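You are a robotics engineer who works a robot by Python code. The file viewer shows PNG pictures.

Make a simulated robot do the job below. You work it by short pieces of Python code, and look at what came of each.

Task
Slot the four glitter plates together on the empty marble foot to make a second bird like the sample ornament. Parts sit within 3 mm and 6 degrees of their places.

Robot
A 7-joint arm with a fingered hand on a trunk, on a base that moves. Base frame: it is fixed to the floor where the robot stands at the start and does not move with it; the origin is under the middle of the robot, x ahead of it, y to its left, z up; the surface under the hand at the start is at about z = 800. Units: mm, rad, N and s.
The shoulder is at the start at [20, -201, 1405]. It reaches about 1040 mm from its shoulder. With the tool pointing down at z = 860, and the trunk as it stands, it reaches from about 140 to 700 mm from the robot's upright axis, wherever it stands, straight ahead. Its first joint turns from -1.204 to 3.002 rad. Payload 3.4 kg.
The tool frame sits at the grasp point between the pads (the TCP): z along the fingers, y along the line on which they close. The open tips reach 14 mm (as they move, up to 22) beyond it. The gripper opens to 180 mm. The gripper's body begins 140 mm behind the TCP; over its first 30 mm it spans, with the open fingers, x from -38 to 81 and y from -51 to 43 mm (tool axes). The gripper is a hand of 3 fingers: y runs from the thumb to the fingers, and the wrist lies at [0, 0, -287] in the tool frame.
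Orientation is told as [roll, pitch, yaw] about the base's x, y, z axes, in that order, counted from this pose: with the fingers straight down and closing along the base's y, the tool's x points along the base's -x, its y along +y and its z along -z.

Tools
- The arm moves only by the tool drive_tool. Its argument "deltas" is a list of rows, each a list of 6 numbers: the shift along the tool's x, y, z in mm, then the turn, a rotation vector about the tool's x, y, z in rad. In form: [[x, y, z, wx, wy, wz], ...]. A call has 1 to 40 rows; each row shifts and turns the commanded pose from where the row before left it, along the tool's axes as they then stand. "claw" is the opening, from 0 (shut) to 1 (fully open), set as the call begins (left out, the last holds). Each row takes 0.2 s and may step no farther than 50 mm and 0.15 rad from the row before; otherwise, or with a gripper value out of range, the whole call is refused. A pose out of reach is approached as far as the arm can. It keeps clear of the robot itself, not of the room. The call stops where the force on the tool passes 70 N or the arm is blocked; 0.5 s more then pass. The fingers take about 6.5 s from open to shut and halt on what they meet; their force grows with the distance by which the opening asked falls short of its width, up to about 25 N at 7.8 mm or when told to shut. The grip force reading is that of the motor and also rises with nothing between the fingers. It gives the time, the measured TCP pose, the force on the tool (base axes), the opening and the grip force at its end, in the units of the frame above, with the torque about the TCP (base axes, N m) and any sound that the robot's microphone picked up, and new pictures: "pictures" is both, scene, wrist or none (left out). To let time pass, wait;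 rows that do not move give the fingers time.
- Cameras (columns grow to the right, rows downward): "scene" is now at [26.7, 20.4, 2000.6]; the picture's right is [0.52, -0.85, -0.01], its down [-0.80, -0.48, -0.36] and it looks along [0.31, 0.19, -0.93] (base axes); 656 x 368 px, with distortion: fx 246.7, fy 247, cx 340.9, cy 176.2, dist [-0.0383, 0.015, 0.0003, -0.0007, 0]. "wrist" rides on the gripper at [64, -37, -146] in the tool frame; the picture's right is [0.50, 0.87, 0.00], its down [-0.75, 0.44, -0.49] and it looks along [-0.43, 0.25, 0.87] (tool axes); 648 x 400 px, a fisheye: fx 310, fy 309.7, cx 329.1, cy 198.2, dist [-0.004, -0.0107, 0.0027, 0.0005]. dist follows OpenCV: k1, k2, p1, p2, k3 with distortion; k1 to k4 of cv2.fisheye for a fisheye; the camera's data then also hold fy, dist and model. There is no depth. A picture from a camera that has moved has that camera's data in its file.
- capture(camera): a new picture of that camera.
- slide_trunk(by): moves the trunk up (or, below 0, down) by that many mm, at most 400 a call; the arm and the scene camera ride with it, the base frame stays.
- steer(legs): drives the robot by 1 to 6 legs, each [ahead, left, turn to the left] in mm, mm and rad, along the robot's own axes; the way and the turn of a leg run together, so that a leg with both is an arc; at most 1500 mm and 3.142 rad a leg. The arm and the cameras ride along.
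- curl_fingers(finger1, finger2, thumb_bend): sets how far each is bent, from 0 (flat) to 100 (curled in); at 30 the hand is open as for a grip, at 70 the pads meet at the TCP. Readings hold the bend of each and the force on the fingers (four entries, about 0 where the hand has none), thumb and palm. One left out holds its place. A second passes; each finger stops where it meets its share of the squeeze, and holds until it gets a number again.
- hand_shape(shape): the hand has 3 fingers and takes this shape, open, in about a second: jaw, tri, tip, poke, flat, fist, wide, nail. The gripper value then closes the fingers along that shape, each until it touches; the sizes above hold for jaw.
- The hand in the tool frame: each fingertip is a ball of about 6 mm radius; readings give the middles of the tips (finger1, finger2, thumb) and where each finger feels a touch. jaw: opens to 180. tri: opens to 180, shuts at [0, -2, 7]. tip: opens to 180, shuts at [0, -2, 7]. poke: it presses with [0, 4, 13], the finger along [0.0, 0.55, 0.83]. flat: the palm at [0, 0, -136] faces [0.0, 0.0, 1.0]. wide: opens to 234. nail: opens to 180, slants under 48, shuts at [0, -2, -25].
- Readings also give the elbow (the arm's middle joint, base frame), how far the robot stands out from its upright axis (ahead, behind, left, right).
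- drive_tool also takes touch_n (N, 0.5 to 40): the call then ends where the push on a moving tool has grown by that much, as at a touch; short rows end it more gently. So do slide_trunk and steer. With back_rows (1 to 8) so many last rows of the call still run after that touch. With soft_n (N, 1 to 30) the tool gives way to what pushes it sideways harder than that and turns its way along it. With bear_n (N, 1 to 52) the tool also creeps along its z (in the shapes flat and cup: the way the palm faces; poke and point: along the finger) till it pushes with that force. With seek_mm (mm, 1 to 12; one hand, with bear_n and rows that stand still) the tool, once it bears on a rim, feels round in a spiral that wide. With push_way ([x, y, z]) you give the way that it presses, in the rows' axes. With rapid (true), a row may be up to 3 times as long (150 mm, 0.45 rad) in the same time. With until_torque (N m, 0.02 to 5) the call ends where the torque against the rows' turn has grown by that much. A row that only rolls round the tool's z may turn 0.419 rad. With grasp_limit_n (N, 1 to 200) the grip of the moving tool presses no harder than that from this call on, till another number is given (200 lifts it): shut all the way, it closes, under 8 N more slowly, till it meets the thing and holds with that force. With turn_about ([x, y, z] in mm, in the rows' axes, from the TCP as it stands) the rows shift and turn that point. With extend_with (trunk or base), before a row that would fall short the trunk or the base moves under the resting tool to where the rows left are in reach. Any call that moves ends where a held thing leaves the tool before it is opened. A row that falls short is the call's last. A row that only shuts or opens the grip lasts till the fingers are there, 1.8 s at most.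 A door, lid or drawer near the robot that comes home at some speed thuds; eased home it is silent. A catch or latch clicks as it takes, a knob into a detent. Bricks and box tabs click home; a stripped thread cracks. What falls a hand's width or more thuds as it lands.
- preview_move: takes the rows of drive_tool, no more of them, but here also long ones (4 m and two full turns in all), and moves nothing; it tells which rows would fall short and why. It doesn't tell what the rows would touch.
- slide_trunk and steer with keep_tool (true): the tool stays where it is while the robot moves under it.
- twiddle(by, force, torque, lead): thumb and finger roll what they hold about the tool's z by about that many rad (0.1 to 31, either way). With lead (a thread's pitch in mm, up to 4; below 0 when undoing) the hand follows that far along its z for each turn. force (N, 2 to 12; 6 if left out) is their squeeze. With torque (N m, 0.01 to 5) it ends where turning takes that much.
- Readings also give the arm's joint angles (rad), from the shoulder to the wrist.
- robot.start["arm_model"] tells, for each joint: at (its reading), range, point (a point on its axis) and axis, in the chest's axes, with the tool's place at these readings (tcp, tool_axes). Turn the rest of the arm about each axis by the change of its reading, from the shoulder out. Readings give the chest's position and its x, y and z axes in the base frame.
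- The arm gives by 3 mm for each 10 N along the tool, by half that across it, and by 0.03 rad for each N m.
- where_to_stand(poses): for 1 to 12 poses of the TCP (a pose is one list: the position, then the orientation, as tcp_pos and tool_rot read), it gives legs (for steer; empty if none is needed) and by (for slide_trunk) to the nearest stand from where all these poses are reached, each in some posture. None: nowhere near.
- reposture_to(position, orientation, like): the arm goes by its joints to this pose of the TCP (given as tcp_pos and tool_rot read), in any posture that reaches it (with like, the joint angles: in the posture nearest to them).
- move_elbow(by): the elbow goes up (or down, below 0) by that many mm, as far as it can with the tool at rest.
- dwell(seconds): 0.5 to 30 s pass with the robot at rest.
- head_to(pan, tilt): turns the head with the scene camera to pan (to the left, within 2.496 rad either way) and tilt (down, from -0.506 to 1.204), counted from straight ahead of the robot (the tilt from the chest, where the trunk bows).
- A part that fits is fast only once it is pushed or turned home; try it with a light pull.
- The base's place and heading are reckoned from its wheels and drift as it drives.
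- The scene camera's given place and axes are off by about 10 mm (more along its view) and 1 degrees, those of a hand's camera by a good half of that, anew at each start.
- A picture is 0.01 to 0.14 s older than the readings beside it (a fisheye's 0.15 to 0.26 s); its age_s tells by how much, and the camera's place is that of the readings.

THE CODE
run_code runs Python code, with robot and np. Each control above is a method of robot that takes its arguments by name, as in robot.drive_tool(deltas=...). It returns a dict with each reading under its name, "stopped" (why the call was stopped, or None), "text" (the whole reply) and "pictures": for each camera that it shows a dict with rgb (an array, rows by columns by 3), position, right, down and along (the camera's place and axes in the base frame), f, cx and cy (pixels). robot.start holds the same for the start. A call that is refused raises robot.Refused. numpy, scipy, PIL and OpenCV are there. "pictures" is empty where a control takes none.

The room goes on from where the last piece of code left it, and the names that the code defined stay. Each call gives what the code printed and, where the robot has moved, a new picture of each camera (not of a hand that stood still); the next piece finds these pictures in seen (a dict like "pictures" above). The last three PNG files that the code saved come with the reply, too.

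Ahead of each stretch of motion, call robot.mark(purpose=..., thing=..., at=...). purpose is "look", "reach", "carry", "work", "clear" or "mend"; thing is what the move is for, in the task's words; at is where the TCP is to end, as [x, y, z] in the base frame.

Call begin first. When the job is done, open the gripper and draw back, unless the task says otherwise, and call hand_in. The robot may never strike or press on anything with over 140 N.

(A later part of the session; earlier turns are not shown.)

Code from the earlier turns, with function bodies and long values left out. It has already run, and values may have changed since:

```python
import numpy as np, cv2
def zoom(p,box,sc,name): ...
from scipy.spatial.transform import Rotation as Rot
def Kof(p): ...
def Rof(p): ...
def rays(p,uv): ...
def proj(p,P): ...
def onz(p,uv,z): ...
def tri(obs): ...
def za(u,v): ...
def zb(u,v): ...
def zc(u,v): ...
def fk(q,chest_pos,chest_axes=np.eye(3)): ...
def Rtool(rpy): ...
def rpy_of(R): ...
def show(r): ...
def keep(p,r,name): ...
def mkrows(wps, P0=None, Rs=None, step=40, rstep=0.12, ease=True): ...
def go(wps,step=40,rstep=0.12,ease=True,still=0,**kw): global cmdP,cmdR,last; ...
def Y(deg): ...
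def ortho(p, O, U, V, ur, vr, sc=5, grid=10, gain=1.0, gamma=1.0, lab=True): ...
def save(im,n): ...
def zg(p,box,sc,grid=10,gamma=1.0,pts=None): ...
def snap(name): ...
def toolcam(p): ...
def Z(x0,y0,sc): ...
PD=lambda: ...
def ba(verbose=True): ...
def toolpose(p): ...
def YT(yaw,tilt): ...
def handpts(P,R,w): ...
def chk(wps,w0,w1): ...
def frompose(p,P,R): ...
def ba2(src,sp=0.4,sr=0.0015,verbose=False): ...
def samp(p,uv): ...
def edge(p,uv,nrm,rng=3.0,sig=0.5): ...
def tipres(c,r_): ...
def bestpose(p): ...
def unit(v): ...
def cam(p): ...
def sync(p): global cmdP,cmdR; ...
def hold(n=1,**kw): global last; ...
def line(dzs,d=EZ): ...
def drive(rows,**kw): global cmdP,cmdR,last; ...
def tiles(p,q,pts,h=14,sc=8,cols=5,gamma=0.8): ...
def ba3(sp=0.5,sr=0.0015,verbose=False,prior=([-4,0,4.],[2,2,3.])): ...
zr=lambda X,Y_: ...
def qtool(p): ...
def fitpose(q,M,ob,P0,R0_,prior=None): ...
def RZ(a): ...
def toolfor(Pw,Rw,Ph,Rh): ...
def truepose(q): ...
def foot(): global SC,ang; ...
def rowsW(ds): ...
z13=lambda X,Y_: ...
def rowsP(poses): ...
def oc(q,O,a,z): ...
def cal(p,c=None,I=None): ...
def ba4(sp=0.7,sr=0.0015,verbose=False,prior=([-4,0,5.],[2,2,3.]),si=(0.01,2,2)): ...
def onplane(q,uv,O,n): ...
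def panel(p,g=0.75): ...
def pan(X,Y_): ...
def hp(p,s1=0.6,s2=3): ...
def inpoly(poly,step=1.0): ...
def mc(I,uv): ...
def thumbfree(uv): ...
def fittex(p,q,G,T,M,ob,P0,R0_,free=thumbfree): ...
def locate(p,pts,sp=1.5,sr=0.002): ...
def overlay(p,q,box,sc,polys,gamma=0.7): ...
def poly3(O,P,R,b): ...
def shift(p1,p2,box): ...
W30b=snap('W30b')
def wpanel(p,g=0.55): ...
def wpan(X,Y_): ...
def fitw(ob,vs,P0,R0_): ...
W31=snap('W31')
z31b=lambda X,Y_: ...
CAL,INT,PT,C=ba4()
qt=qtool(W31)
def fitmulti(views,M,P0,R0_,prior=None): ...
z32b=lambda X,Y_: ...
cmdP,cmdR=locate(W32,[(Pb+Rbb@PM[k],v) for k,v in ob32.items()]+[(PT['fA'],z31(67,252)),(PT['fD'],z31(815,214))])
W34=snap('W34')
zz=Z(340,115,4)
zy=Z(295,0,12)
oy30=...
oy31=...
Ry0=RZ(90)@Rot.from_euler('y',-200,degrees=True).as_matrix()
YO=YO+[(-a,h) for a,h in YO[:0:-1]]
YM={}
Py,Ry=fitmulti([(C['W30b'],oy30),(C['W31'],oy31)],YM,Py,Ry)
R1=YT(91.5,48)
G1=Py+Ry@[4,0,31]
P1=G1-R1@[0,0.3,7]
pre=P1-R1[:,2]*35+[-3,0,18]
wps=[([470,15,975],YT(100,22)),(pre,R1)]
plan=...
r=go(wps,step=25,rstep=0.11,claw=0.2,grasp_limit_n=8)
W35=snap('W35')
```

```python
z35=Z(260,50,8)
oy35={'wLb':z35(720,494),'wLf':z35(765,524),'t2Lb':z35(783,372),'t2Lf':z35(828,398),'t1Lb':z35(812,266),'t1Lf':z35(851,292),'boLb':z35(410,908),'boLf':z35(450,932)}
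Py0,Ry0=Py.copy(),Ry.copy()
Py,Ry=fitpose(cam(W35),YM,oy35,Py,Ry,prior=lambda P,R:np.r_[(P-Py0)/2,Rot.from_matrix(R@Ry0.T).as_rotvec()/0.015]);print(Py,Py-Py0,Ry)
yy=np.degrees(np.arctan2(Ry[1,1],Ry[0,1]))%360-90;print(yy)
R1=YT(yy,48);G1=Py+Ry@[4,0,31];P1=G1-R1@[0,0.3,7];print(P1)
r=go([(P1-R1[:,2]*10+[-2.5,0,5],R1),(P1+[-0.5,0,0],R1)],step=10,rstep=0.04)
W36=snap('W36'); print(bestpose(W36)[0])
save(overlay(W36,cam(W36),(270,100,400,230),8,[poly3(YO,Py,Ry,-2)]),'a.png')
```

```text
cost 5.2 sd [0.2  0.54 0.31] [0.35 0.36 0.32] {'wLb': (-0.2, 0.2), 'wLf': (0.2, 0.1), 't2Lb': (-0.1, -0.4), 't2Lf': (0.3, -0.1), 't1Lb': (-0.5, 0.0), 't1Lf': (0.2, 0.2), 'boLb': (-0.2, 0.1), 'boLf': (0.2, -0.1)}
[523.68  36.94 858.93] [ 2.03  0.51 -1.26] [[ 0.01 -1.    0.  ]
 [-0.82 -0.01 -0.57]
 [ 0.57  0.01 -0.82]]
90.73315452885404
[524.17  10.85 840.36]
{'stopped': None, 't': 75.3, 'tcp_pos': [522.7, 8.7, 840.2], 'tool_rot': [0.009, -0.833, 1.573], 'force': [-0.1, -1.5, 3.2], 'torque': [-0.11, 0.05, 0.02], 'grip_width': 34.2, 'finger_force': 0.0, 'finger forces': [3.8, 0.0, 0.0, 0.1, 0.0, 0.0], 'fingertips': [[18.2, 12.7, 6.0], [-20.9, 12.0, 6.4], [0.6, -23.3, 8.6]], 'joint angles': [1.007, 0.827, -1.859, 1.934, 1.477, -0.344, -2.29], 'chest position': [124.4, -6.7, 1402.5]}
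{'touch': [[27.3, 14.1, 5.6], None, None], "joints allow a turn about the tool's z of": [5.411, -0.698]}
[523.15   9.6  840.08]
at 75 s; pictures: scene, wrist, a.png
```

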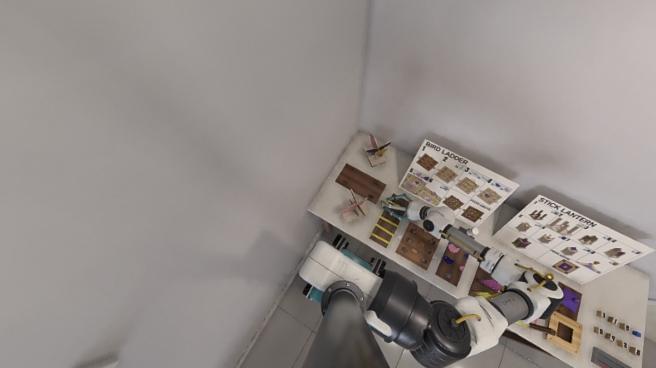

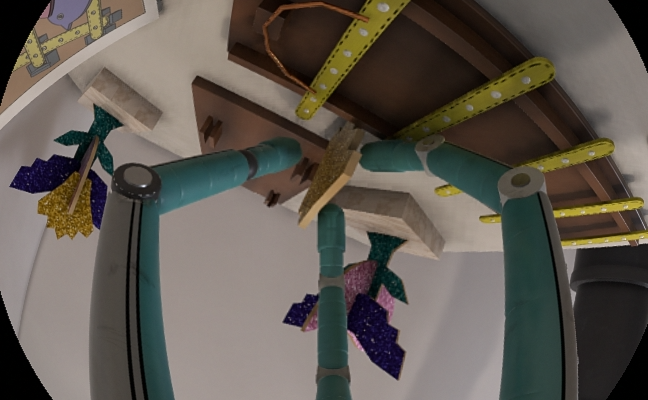

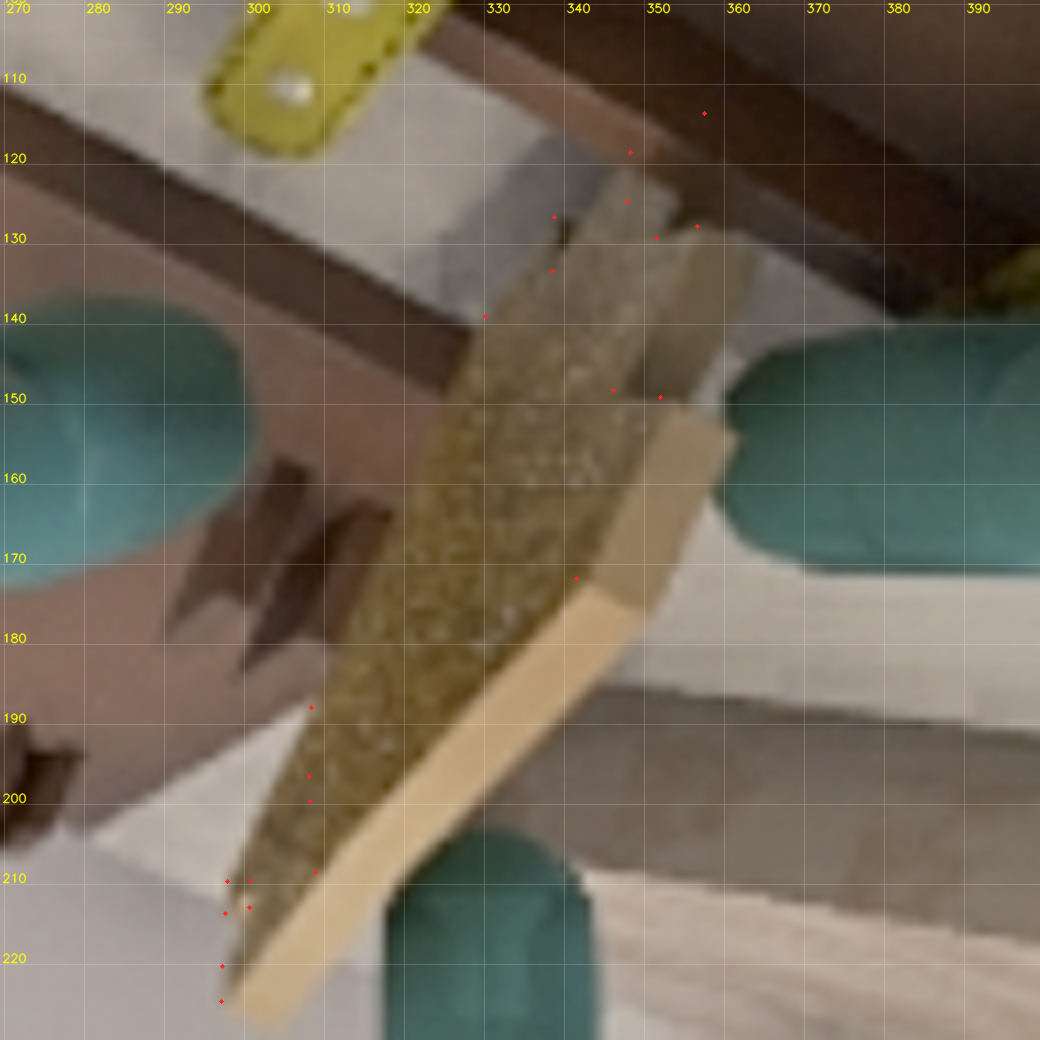

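```python
sync(W36)
r=drive(rowsW([[0,0.5,1.5],[0,0.5,1.5],[0,0.5,2]]))
r=robot.curl_fingers(finger1=67,finger2=67,thumb_bend=74);last=r;show(r);print(r['bend'])
W37=snap('W37');print(sync(W37))
save(overlay(W37,cam(W37),(270,100,400,230),8,[poly3(YO,Py,Ry,-2)]),'a.png')
save(np.hstack([ortho(cam(p),[0,0,816],[0,-1,0],[1,0,0],(-40,100),(440,600),3.2,grid=20,gamma=0.7) for p in(W35,W36,W37)]),'b.png')
```

```text
{'stopped': None, 't': 76.3, 'tcp_pos': [524.3, 12.9, 844.0], 'tool_rot': [0.01, -0.833, 1.573], 'force': [-0.6, 1.4, 2.6], 'torque': [-0.04, 0.02, -0.03], 'grip_width': 35.1, 'finger_force': 0.1, 'finger forces': [2.0, 0.1, 0.0, 0.0, 0.0, 0.0], 'fingertips': [[22.3, 12.0, 7.7], [-20.9, 12.0, 6.4], [0.6, -23.3, 8.6]], 'joint angles': [1.011, 0.827, -1.857, 1.944, 1.456, -0.349, -2.262], 'chest position': [124.6, -6.3, 1402.4]}
{'touch': [[32.9, 14.8, 7.8], None, None], "joints allow a turn about the tool's z of": [5.411, -0.698]}
{'stopped': None, 't': 77.6, 'tcp_pos': [524.1, 12.6, 843.7], 'tool_rot': [0.007, -0.836, 1.571], 'force': [0.3, -0.4, -1.3], 'torque': [0.02, 0.02, 0.01], 'grip_width': 10.4, 'finger_force': 2.2, 'finger forces': [0.7, 1.3, 0.0, 0.1, 2.0, 0.0], 'fingertips': [[19.3, 12.6, 9.4], [-12.1, 7.7, 7.7], [0.3, -4.2, 6.2]], 'joint angles': [1.009, 0.829, -1.857, 1.944, 1.456, -0.346, -2.265], 'chest position': [124.9, -6.3, 1402.4]}
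{'mean force': [-0.08, 0.25, 0.15], 'touch': [[19.9, 6.6, 7.0], [-11.6, 3.4, 7.7], [-1.2, 1.6, 6.2]]}
[62.0, 66.0, 73.0]
(array([523.17,  12.8 , 843.57]), array([  0.47, -47.87,  90.06]))
at 78 s; pictures: scene, wrist, a.png, b.png
```

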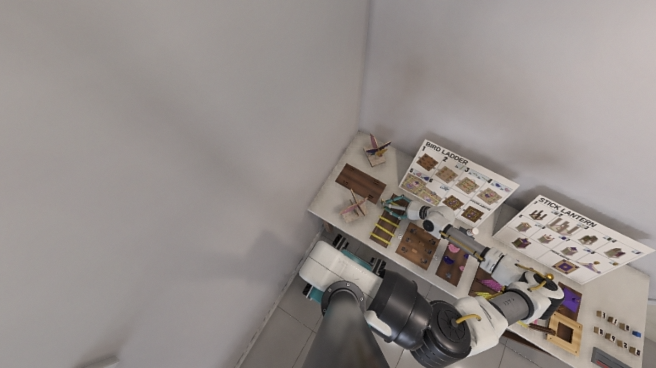

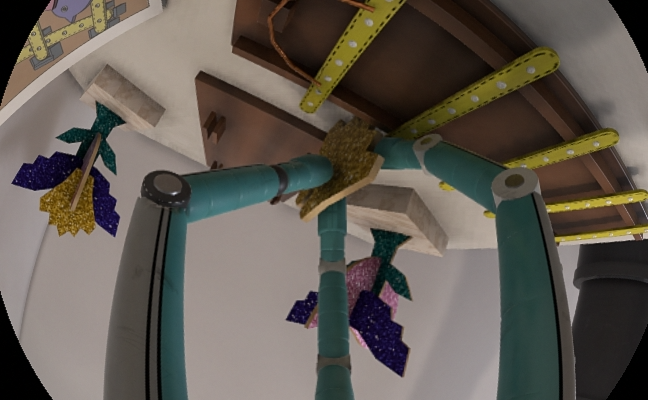

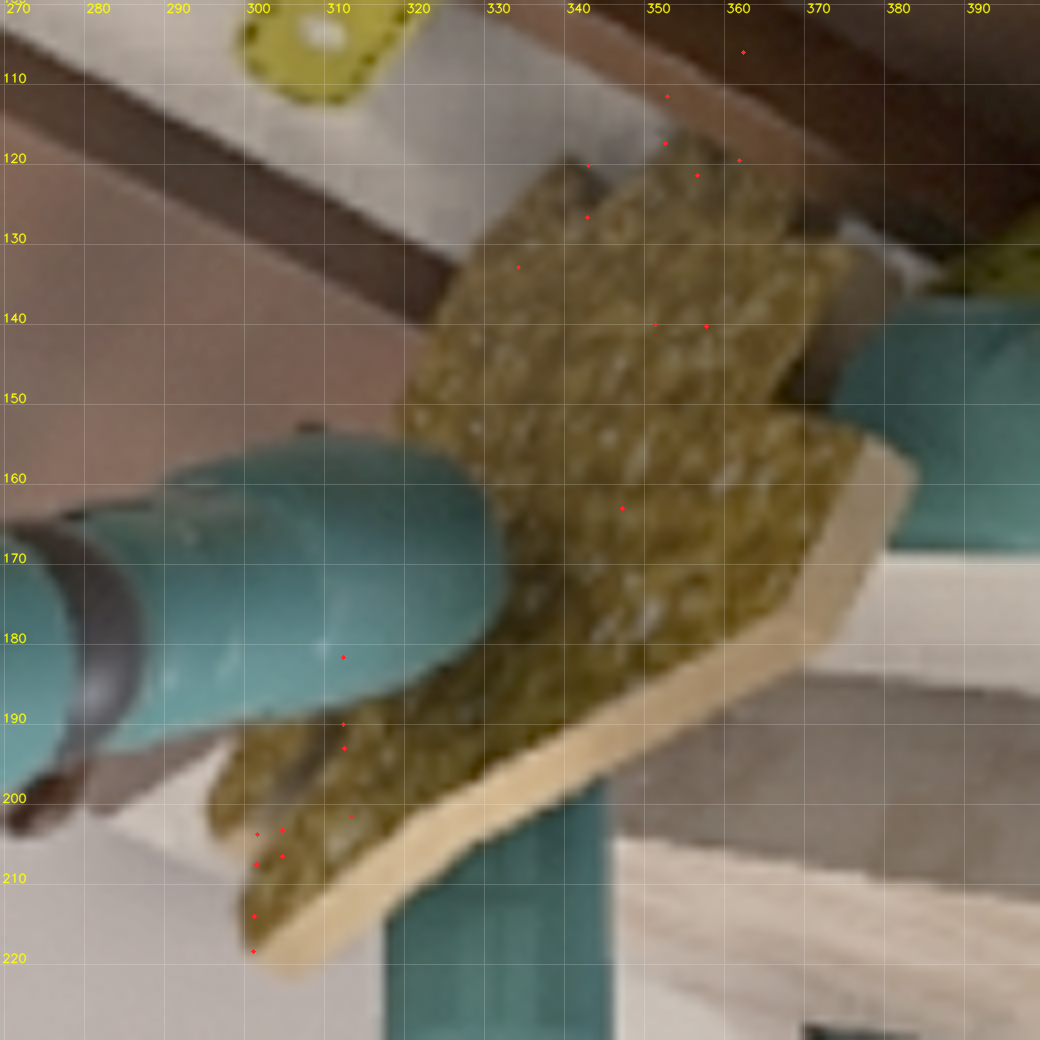

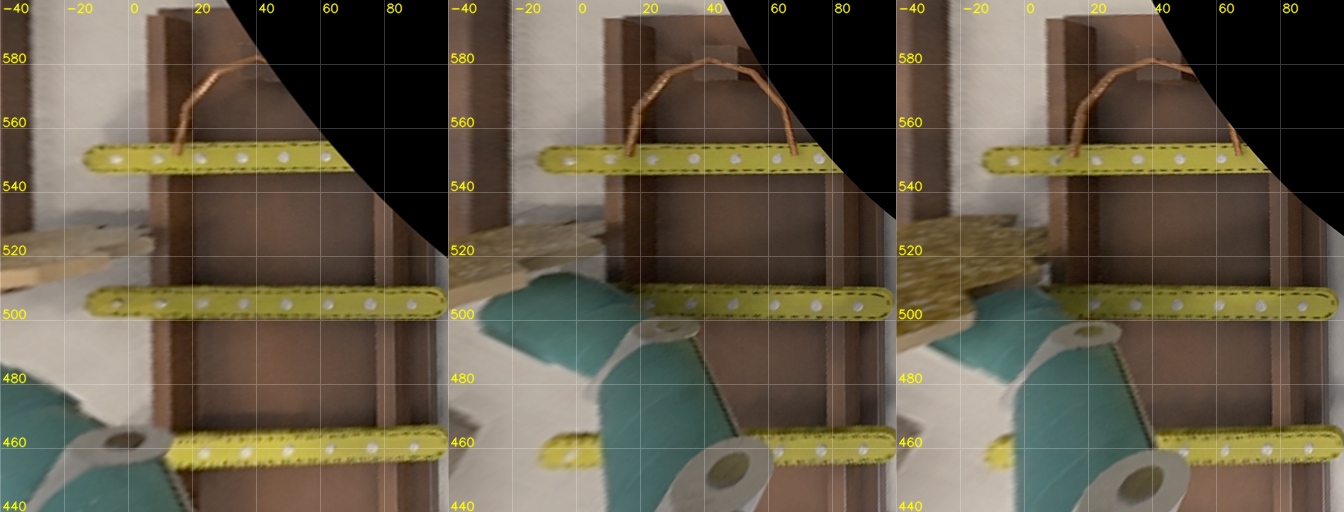

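```python
z37=Z(270,100,8)
oy37={'wLb':z37(788,611),'wLf':z37(833,647),'t2Lb':z37(870,430),'t2Lf':z37(920,468),'t1Lb':z37(857,246),'boLb':z37(255,957),'boLf':z37(303,982),'kLb':z37(411,818),'t2Rb':z37(567,153),'n2Lb':z37(768,403),'wRb':z37(475,235)}
Py,Ry=fitpose(cam(W37),YM,oy37,Py,Ry);print(Py,Ry);print(poly3(YO,Py,Ry,0)[[0,5,7,16,17,19]])
print('in tool',cmdR.T@Ry)
```

```text
cost 38.9 sd [0.16 0.41 0.2 ] [0.16 0.19 0.2 ] {'wLb': (-0.3, -0.0), 'wLf': (0.5, -0.3), 't2Lb': (-0.3, 0.5), 't2Lf': (-0.4, 0.2), 't1Lb': (0.5, -0.3), 'boLb': (0.2, -0.2), 'boLf': (0.3, -0.4), 'kLb': (-2.3, 2.8), 't2Rb': (0.0, -0.2), 'n2Lb': (0.5, -0.3), 'wRb': (-0.3, 0.5)}
[525.66  37.12 859.03] [[-0.22 -0.97 -0.12]
 [-0.79  0.25 -0.56]
 [ 0.57 -0.03 -0.82]]
[[517.66   0.39 804.78]
 [513.31 -12.7  842.88]
 [523.59  29.59 864.44]
 [527.7   39.64 805.32]
 [525.51  30.51 799.67]
 [521.59  15.35 800.77]]
in tool [[ 0.11 -0.15  0.98]
 [ 0.23  0.97  0.12]
 [-0.97  0.21  0.14]]
at 78 s; pictures: none, as the robot has not moved
```

```python
r=hold(1,claw=0.08)
r=robot.curl_fingers(finger1=67,finger2=67,thumb_bend=74);last=r;show(r);print(r['bend'])
W38=snap('W38');print(sync(W38))
save(zg(W38,(270,100,400,230),8,gamma=0.7),'a.png')
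```

```text
{'stopped': None, 't': 78.3, 'tcp_pos': [524.1, 12.6, 843.7], 'tool_rot': [0.007, -0.836, 1.571], 'force': [0.0, 0.8, 0.4], 'torque': [-0.02, -0.02, 0.02], 'grip_width': 15.4, 'finger_force': 0.0, 'finger forces': [0.0, 0.2, 0.0, 0.0, 0.1, 0.0], 'fingertips': [[19.8, 12.8, 8.3], [-12.3, 9.9, 7.5], [0.2, -4.9, 4.7]], 'joint angles': [1.009, 0.829, -1.857, 1.944, 1.456, -0.346, -2.265], 'chest position': [124.9, -6.3, 1402.4]}
{'mean force': [0.47, -0.21, 0.06], "joints allow a turn about the tool's z of": [5.411, -0.698]}
{'stopped': None, 't': 79.2, 'tcp_pos': [524.0, 12.7, 843.7], 'tool_rot': [0.007, -0.836, 1.571], 'force': [0.1, -1.0, -1.0], 'torque': [0.0, -0.02, 0.0], 'grip_width': 4.2, 'finger_force': 7.4, 'finger forces': [3.9, 4.1, 0.0, 0.0, 8.0, 0.0], 'fingertips': [[14.6, 9.7, 8.0], [-12.3, 7.2, 8.1], [-0.4, -2.5, 4.6]], 'joint angles': [1.009, 0.829, -1.857, 1.944, 1.457, -0.346, -2.267], 'chest position': [124.8, -6.2, 1402.4]}
{'mean force': [-0.29, 0.24, 0.2], 'touch': [[15.2, 5.0, 6.8], [-11.6, 3.7, 7.2], [0.3, 0.4, 6.0]]}
[65.0, 66.0, 72.0]
(array([523.07,  12.91, 843.59]), array([  0.48, -47.88,  90.05]))
at 79 s; pictures: scene, wrist, a.png
```

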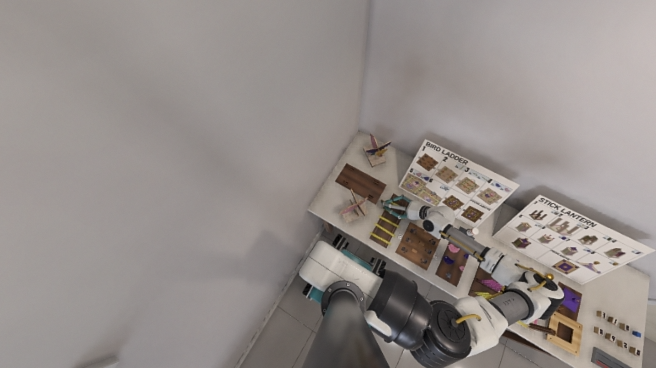

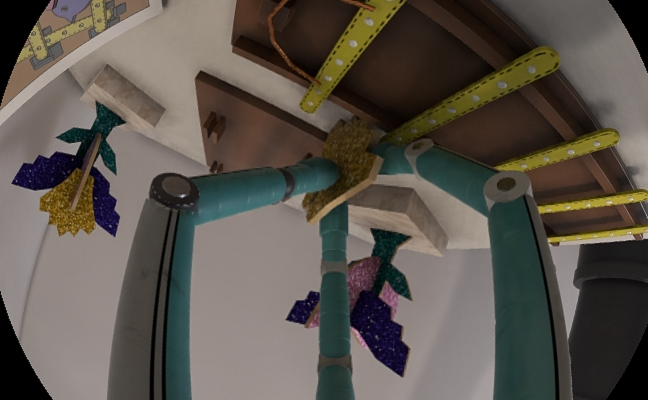

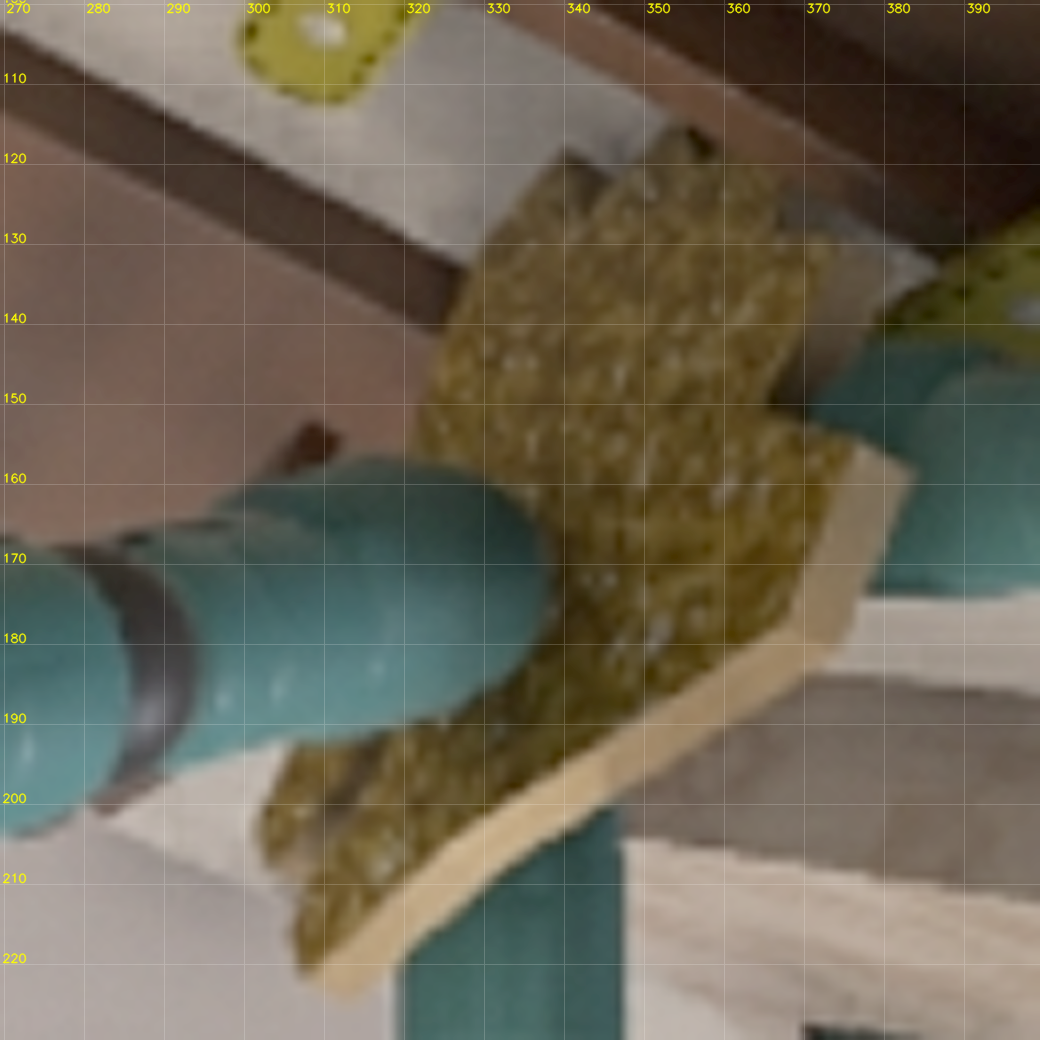

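```python
R2=YT(90,-35)
robot.mark(purpose='mend',thing='yellow glitter plate',at=[557,100,845])
Rm=YT(90,40)
r=go([(cmdP+[0,3,14],cmdR),(cmdP+[4,16,48],Rm),([555,100,875],R2)],step=12,rstep=0.13)
W39=snap('W39');print(sync(W39),r['stands out'])
save(zg(W39,(270,100,400,230),8,gamma=0.7),'a.png')
```

```text
{'stopped': None, 't': 83.0, 'tcp_pos': [553.6, 100.5, 876.4], 'tool_rot': [0.0, 0.611, 1.581], 'force': [0.5, 0.2, -0.6], 'torque': [0.0, -0.01, -0.02], 'grip_width': 4.1, 'finger_force': 8.4, 'finger forces': [3.9, 4.3, 0.0, 0.1, 8.1, 0.0], 'fingertips': [[14.6, 9.7, 8.0], [-12.3, 7.2, 8.1], [-0.4, -2.5, 4.6]], 'joint angles': [1.215, -0.297, -2.014, 1.216, 1.377, -1.763, -1.513], 'chest position': [125.5, -0.8, 1403.3]}
{'touch': [[14.7, 4.4, 7.7], [-11.7, 2.9, 7.1], [-0.1, -0.2, 5.6]], "joints allow a turn about the tool's z of": [4.538, -1.396]}
(array([553.59, 100.54, 875.86]), array([-0.03, 35.05, 90.52])) [496.0, 276.0, 321.0, 275.0]
at 83 s; pictures: scene, wrist, a.png
```

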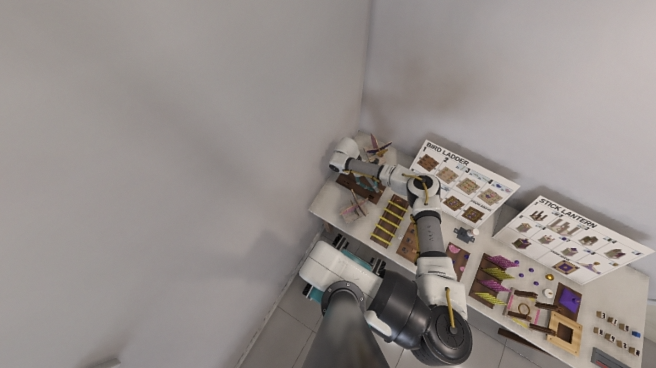

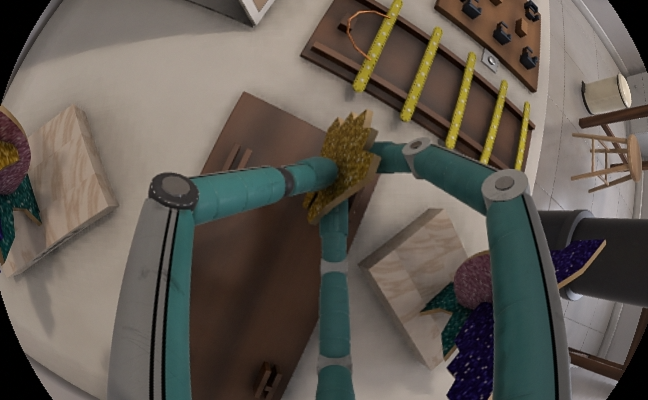

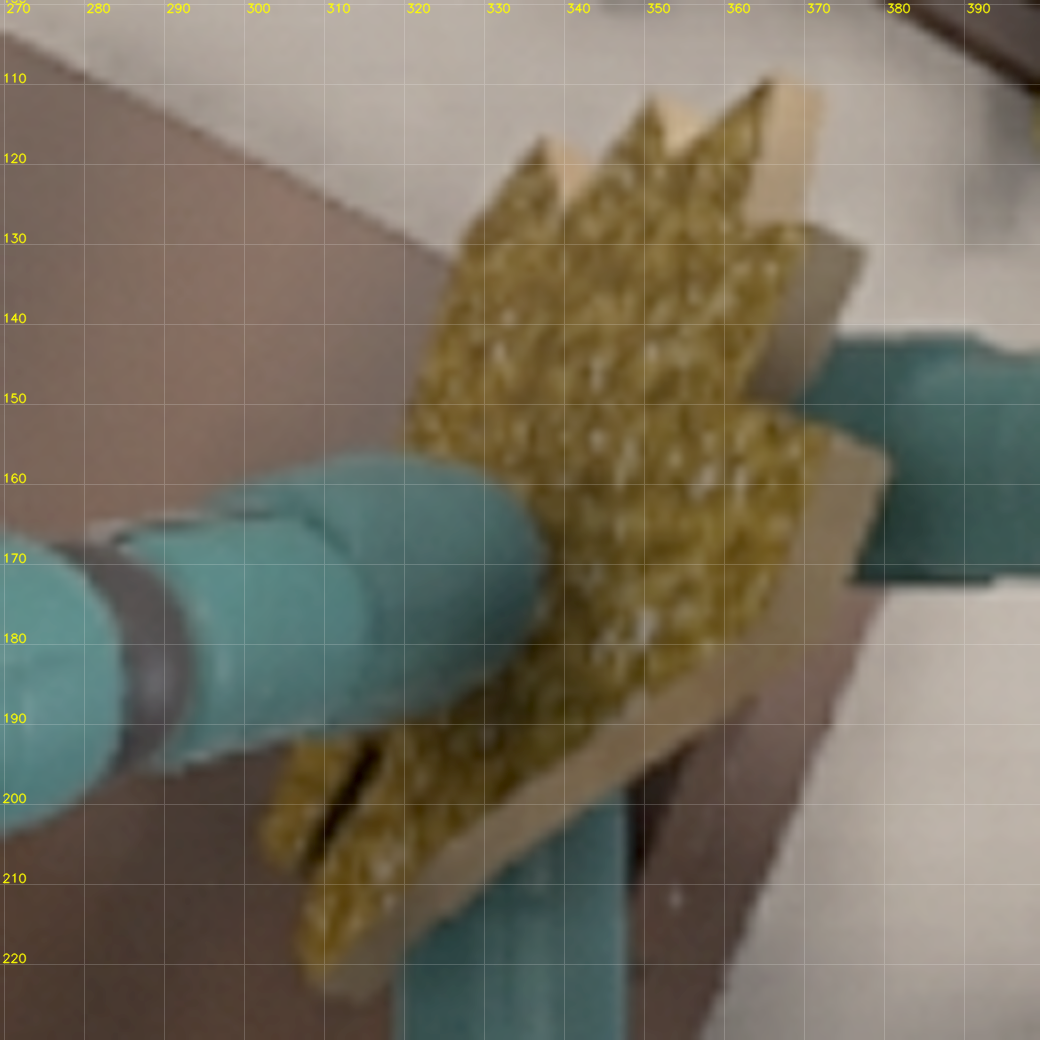

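```python
oy39={'t2Lb':z37(838,426),'t2Lf':z37(894,457),'t1Lb':z37(812,222),'t1Lf':z37(870,250),'topLb':z37(774,67),'topLf':z37(828,91),'t1Rb':z37(654,91),'t2Rb':z37(546,135),'n2Lb':z37(741,400),'n1Lb':z37(742,226),'n2Rb':z37(563,214),'n1Rb':z37(672,160),'wRb':z37(469,225),'boLb':z37(313,984),'boLf':z37(362,1007)}
Phy,Rhy=fitpose(qt,YM,oy39,Rtool(W37['rpy']).T@(Py-W37['tcp']),Rtool(W37['rpy']).T@Ry);print(Phy,Rhy)
print('tips in plate',(W39['tips']-Phy)@Rhy)
im=ortho(qtool(W39),Phy-2*Rhy[:,1],Rhy[:,0],Rhy[:,2],(-40,40),(-8,72),10,gamma=0.7)
for a,h in YO: cv2.circle(im,(int((a+40)*10),int((72-h)*10)),3,(255,0,0),-1)
save(im,'a.png')
print(cmdR@Rhy)
save(ortho(cam(W39),[0,0,808],[0,-1,0],[1,0,0],(-200,0),(470,660),4,grid=20,gamma=0.7),'b.png')
```

```text
cost 44.4 sd [0.13 0.14 0.41] [0.21 0.18 0.17] {'t2Lb': (-0.7, 0.3), 't2Lf': (-0.6, -0.1), 't1Lb': (0.6, 0.1), 't1Lf': (0.0, 0.2), 'topLb': (-0.1, 1.0), 'topLf': (-0.6, 1.5), 't1Rb': (0.1, -0.3), 't2Rb': (-0.2, -0.0), 'n2Lb': (0.2, -0.7), 'n1Lb': (0.7, -1.1), 'n2Rb': (0.5, -1.0), 'n1Rb': (0.3, -1.0), 'wRb': (-0.7, 0.8), 'boLb': (-0.1, 0.6), 'boLf': (0.3, -0.2)}
[-27.77   1.86   7.43] [[ 0.1  -0.01  1.  ]
 [ 0.22  0.97 -0.01]
 [-0.97  0.22  0.1 ]]
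tips in plate [[ 5.26  7.46 42.12]
 [ 2.02  5.24 15.39]
 [ 4.39 -5.08 27.04]]
[[-0.23 -0.97  0.02]
 [ 0.48 -0.13 -0.87]
 [ 0.85 -0.19  0.49]]
at 83 s; pictures: a.png, b.png
```

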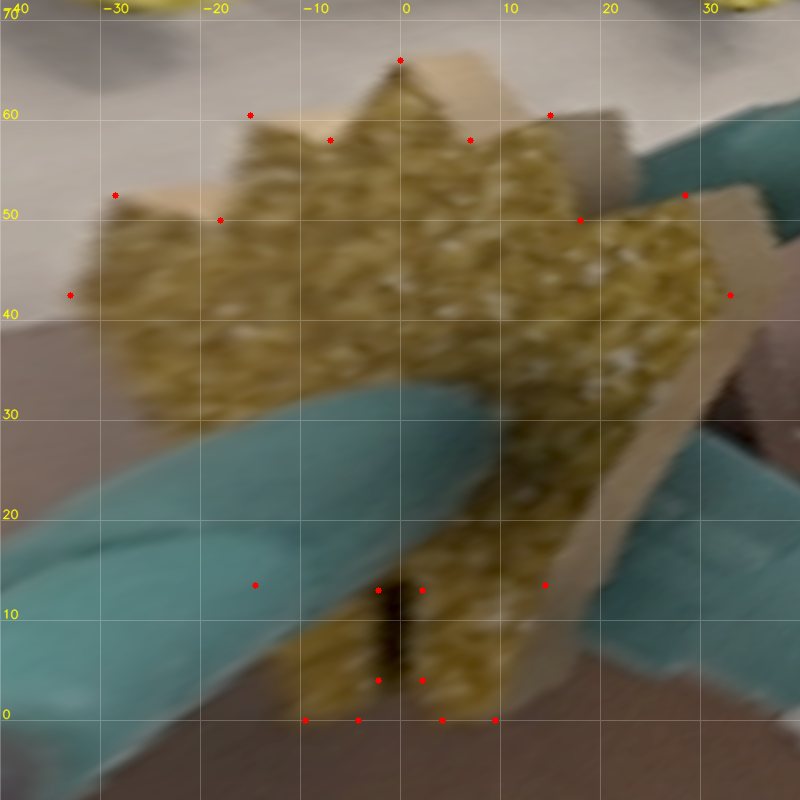

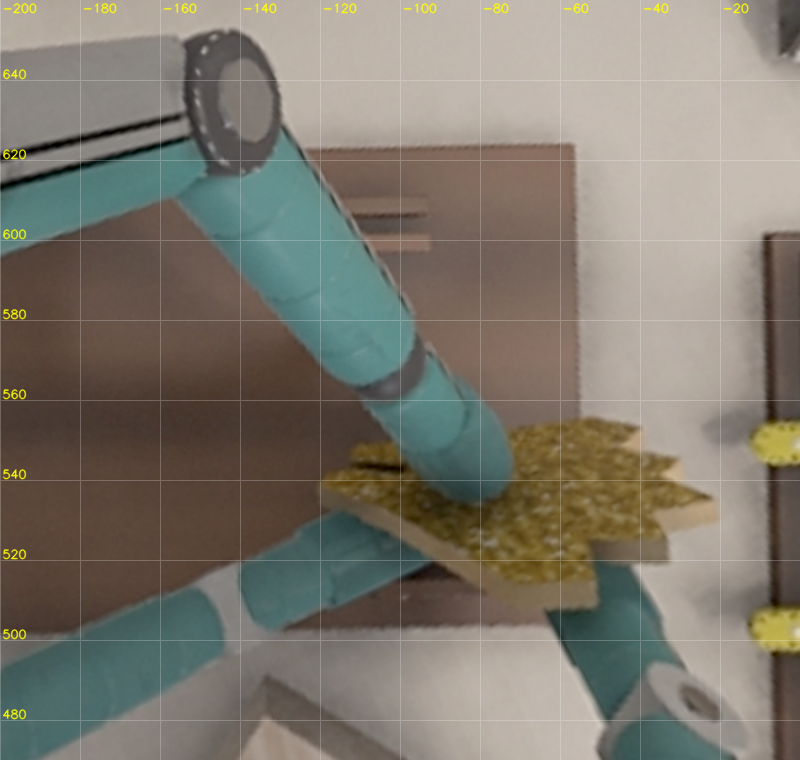

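```python
YO=[(0,66.4),(6.8,57.4),(15,60.4),(17.8,49.6),(28.5,52.5),(33,42.5),(14.5,13.5),(10,0),(4.2,0),(2.2,4),(2.2,14)];YO=YO+[(-a,h) for a,h in YO[:0:-1]]
YM={}
for nm,(a,h) in zip(('top','n1','t1','n2','t2','w','k','bo','bi','c','s'),YO):
    for sn,sg in(('L',1),('R',-1)):
        for fn,b in(('b',-2),('f',2)): YM[nm+sn+fn]=(sg*a,b,h)
Phy,Rhy=fitpose(qt,YM,oy39,Phy,Rhy)
al=np.degrees(np.arctan2(42.5,23))
Rs=RZ(91)@Rot.from_euler('y',-al,degrees=True).as_matrix()
Ps=np.array([553,113,807.5])-Rs@[-10,0,0];print(Ps+Rs@[-33,0,42.5])
Pt,Rt=toolfor(Ps,Rs,Phy,Rhy);print(Pt,np.degrees(rpy_of(Rt)),'wrist',Pt-287*Rt[:,2],'now',cmdP-287*cmdR[:,2])
assert (Pt-287*Rt[:,2])[1]<270 and abs((Ps+Rs@[-33,0,42.5])[2]-807.5)<0.1
robot.mark(purpose='mend',thing='yellow glitter plate',at=[float(x) for x in Pt])
r=go([(Pt+[0,0,7],Rt)],step=10,rstep=0.08)
r=drive(rowsW([[0,0,-1.5]]*8),touch_n=1.5)
W40=snap('W40');print(sync(W40),r['stands out'])
save(overlay(W40,qtool(W40),(270,100,400,230),8,[poly3(YO,Phy,Rhy,-2)]),'a.png')
```

```text
cost 19.6 sd [0.11 0.14 0.39] [0.19 0.17 0.16] {'t2Lb': (-0.4, 0.1), 't2Lf': (-0.4, -0.3), 't1Lb': (0.7, 0.2), 't1Lf': (0.1, 0.3), 'topLb': (0.5, 0.3), 'topLf': (-0.1, 0.8), 't1Rb': (0.1, -0.3), 't2Rb': (-0.2, -0.3), 'n2Lb': (-0.2, -0.3), 'n1Lb': (0.1, -0.4), 'n2Rb': (0.3, -0.5), 'n1Rb': (-0.1, -0.1), 'wRb': (-0.7, 0.6), 'boLb': (0.0, 0.6), 'boLf': (0.3, -0.2)}
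[553.84  64.68 807.5 ]
[557.06  98.88 837.8 ] [13.56 33.89 91.83] wrist [ 619.34  256.54 1069.4 ] now [ 551.97  265.36 1110.8 ]
{'stopped': None, 't': 85.4, 'tcp_pos': [557.9, 98.1, 844.2], 'tool_rot': [0.23, 0.586, 1.596], 'force': [-0.4, -0.2, 0.2], 'torque': [-0.02, -0.01, 0.01], 'grip_width': 4.1, 'finger_force': 8.4, 'finger forces': [3.9, 4.2, 0.1, 0.1, 8.2, 0.0], 'fingertips': [[14.6, 9.7, 8.0], [-12.3, 7.2, 8.1], [-0.4, -2.5, 4.6]], 'joint angles': [1.115, -0.38, -1.97, 0.826, 1.468, -1.754, -1.77], 'chest position': [125.5, -0.6, 1403.3]}
{'touch': [[15.7, 4.6, 6.9], [-12.0, 4.5, 6.8], [0.2, 0.4, 5.3]], "joints allow a turn about the tool's z of": [4.887, -1.222]}
{'stopped': "stopped in row 6: the force on the tool changed by as much as was asked; the commanded pose now lies on the row's line, as far along as the tool got", 't': 87.2, 'tcp_pos': [559.5, 97.5, 839.1], 'tool_rot': [0.23, 0.586, 1.596], 'force': [0.0, 0.5, 0.4], 'torque': [-0.01, 0.02, 0.01], 'grip_width': 3.9, 'finger_force': 9.2, 'finger forces': [3.9, 4.7, 0.0, 0.0, 8.4, 0.0], 'fingertips': [[14.3, 8.8, 8.3], [-12.3, 7.2, 8.1], [-0.4, -2.5, 4.6]], 'joint angles': [1.1, -0.393, -1.976, 0.787, 1.459, -1.747, -1.791], 'chest position': [125.2, -0.6, 1403.3]}
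{'touch': [[14.0, 3.4, 7.2], [-12.5, 3.9, 7.0], [-0.1, 0.3, 5.8]], "joints allow a turn about the tool's z of": [4.887, -1.222], 'stopped in row 6': "the force on the tool changed by as much as was asked; the commanded pose now lies on the row's line, as far along as the tool got"}
(array([558.44,  97.8 , 838.7 ]), array([13.23, 33.61, 91.42])) [549.0, 275.0, 324.0, 278.0]
at 87 s; pictures: scene, wrist, a.png
```

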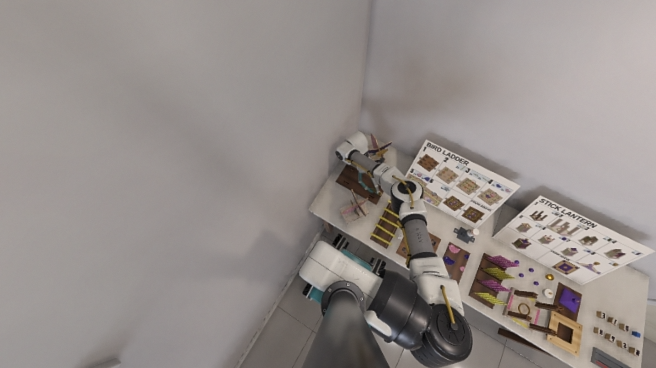

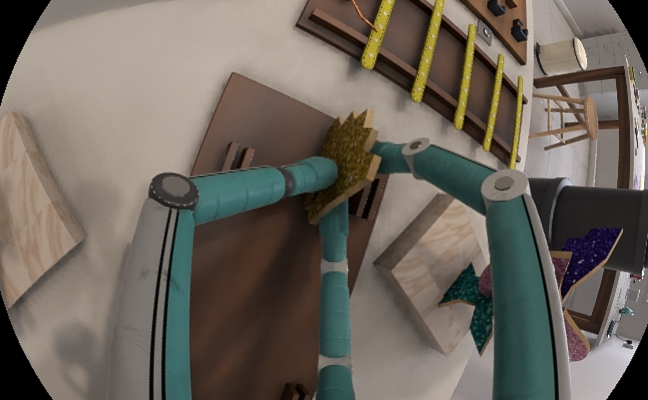

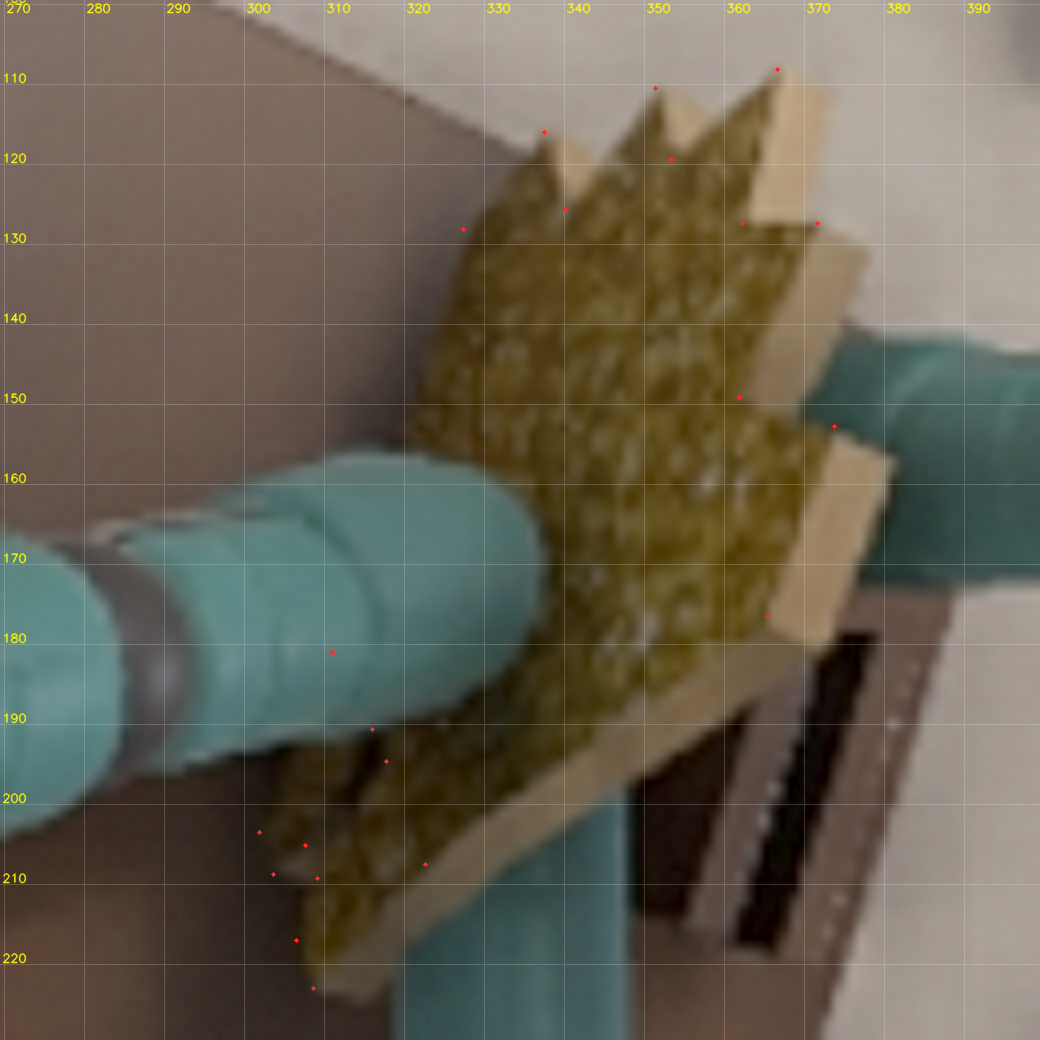

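```python
Ps,Rs=cmdP+cmdR@Phy,cmdR@Rhy;print(Ps,Rs)
bn=unit(np.r_[Rs[:2,1],0])
r=drive(rowsW([bn*d for d in(0.4,0.6,1,2,2)]),claw=0.12)
W41=snap('W41');print(sync(W41))
save(overlay(W41,cam(W41),(260,90,390,220),8,[poly3(YO,Ps,Rs,-2)]),'a.png')
```

```text
[554.48 116.8  817.26] [[-0.01 -1.    0.01]
 [ 0.47 -0.01 -0.88]
 [ 0.88 -0.    0.47]]
{'stopped': None, 't': 89.4, 'tcp_pos': [552.8, 97.5, 840.2], 'tool_rot': [0.23, 0.586, 1.596], 'force': [0.3, 0.2, -0.5], 'torque': [-0.01, -0.01, -0.02], 'grip_width': 20.1, 'finger_force': 0.0, 'finger forces': [0.1, 0.0, 0.1, 0.0, 0.1, 0.0], 'fingertips': [[14.2, 9.2, 7.1], [-15.3, 9.2, 8.1], [0.4, -17.0, 8.1]], 'joint angles': [1.103, -0.375, -1.972, 0.838, 1.457, -1.749, -1.758], 'chest position': [125.4, -0.6, 1403.3]}
{"joints allow a turn about the tool's z of": [4.887, -1.222]}
(array([552.41,  97.72, 839.2 ]), array([13.13, 33.64, 91.35]))
at 89 s; pictures: scene, wrist, a.png
```

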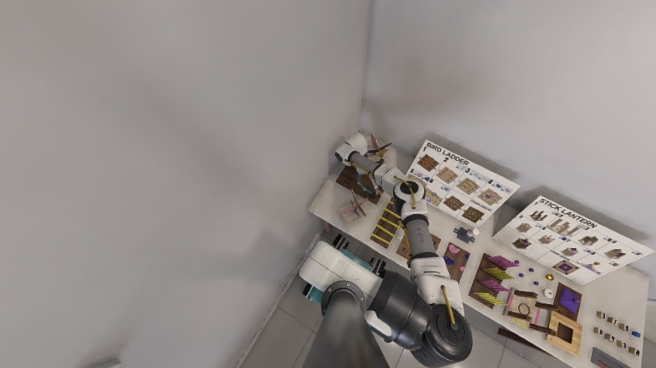

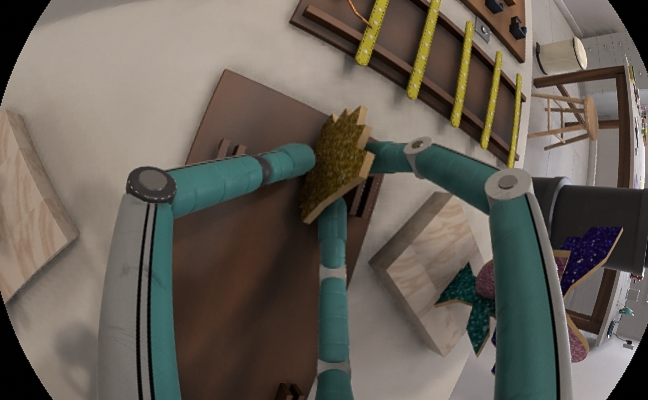

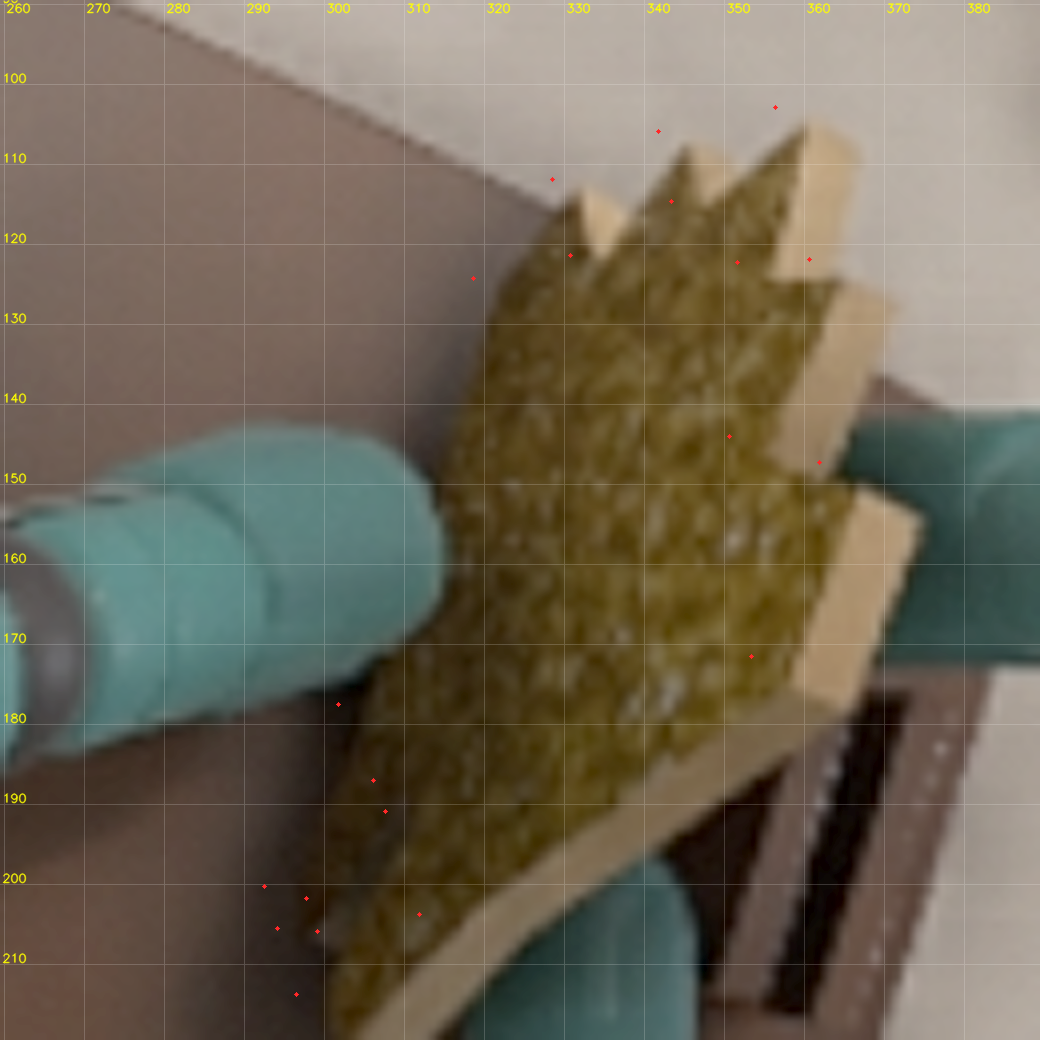

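```python
z41=Z(260,90,8)
oy41={'t2Lb':z41(865,485),'t2Lf':z41(924,518),'t1Lb':z41(846,280),'t1Lf':z41(902,306),'topLb':z41(811,119),'topLf':z41(864,146),'t1Rb':z41(688,142),'t2Rb':z41(580,187),'n2Lb':z41(771,457),'n1Lb':z41(773,282),'n2Rb':z41(596,264),'wLb':z41(792,686),'wLf':z41(850,713)}
Ps,Rs=fitpose(cam(W41),YM,oy41,Ps,Rs);print(Ps,Rs,'tips',(W41['tips']@cmdR.T+cmdP-Ps)@Rs)
yy=np.degrees(np.arctan2(Rs[1,1],Rs[0,1]))%360-90;print(yy)
R3=YT(yy,46);G3=Ps+Rs@[0,0,46];print(G3)
G0=cmdP+cmdR@[0,0,7];g0=(G0-Ps)@Rs;print(g0)
dv=Rot.from_matrix(cmdR.T@R3).as_rotvec();wps=[]
for f in(0.15,0.5,1):
    R=cmdR@Rot.from_rotvec(dv*f).as_matrix();g=g0*(1-f)+np.array([0,4,46])*f;g[1]=4.2
    wps.append((Ps+Rs@g-R@[0,0,7],R))
robot.mark(purpose='mend',thing='yellow glitter plate',at=[float(x) for x in wps[-1][0]])
r=go(wps,step=10,rstep=0.085)
W42=snap('W42');print(sync(W42),wps[-1][0])
save(overlay(W42,cam(W42),(270,110,400,240),8,[poly3(YO,Ps,Rs,-2)]),'a.png')
```

```text
cost 8.1 sd [0.57 0.32 0.74] [0.19 0.31 0.36] {'t2Lb': (-0.3, 0.4), 't2Lf': (-0.3, -0.1), 't1Lb': (0.3, -0.3), 't1Lf': (0.3, 0.2), 'topLb': (0.0, 0.0), 'topLf': (-0.1, 0.3), 't1Rb': (0.1, -0.2), 't2Rb': (-0.2, 0.0), 'n2Lb': (-0.5, 0.1), 'n1Lb': (0.1, -0.5), 'n2Rb': (0.2, 0.2), 'wLb': (0.1, -0.1), 'wLf': (0.4, -0.1)}
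[553.49 117.67 820.19] [[-0.02 -1.    0.01]
 [ 0.48 -0.02 -0.88]
 [ 0.88 -0.01  0.48]] tips [[  3.72  11.68  41.28]
 [  0.12  12.23  11.99]
 [ -4.54 -13.43  27.9 ]]
90.96155020924164
[553.96  77.25 842.14]
[ 0.42  2.86 27.23]
{'stopped': None, 't': 94.3, 'tcp_pos': [548.5, 72.9, 847.5], 'tool_rot': [0.006, -0.799, 1.586], 'force': [-0.1, -0.5, 0.1], 'torque': [0.01, -0.01, 0.0], 'grip_width': 20.1, 'finger_force': 0.1, 'finger forces': [0.0, 0.0, 0.0, 0.0, 0.0, 0.0], 'fingertips': [[14.2, 9.2, 7.1], [-15.3, 9.2, 8.1], [0.4, -17.0, 8.1]], 'joint angles': [0.913, 0.689, -1.695, 1.869, 1.292, -0.494, -2.108], 'chest position': [125.0, -5.4, 1403.7]}
{"joints allow a turn about the tool's z of": [5.76, -3.316]}
(array([548.58,  72.72, 846.98]), array([  0.31, -45.79,  90.79])) [549.85  72.15 846.97]
at 94 s; pictures: scene, wrist, a.png
```

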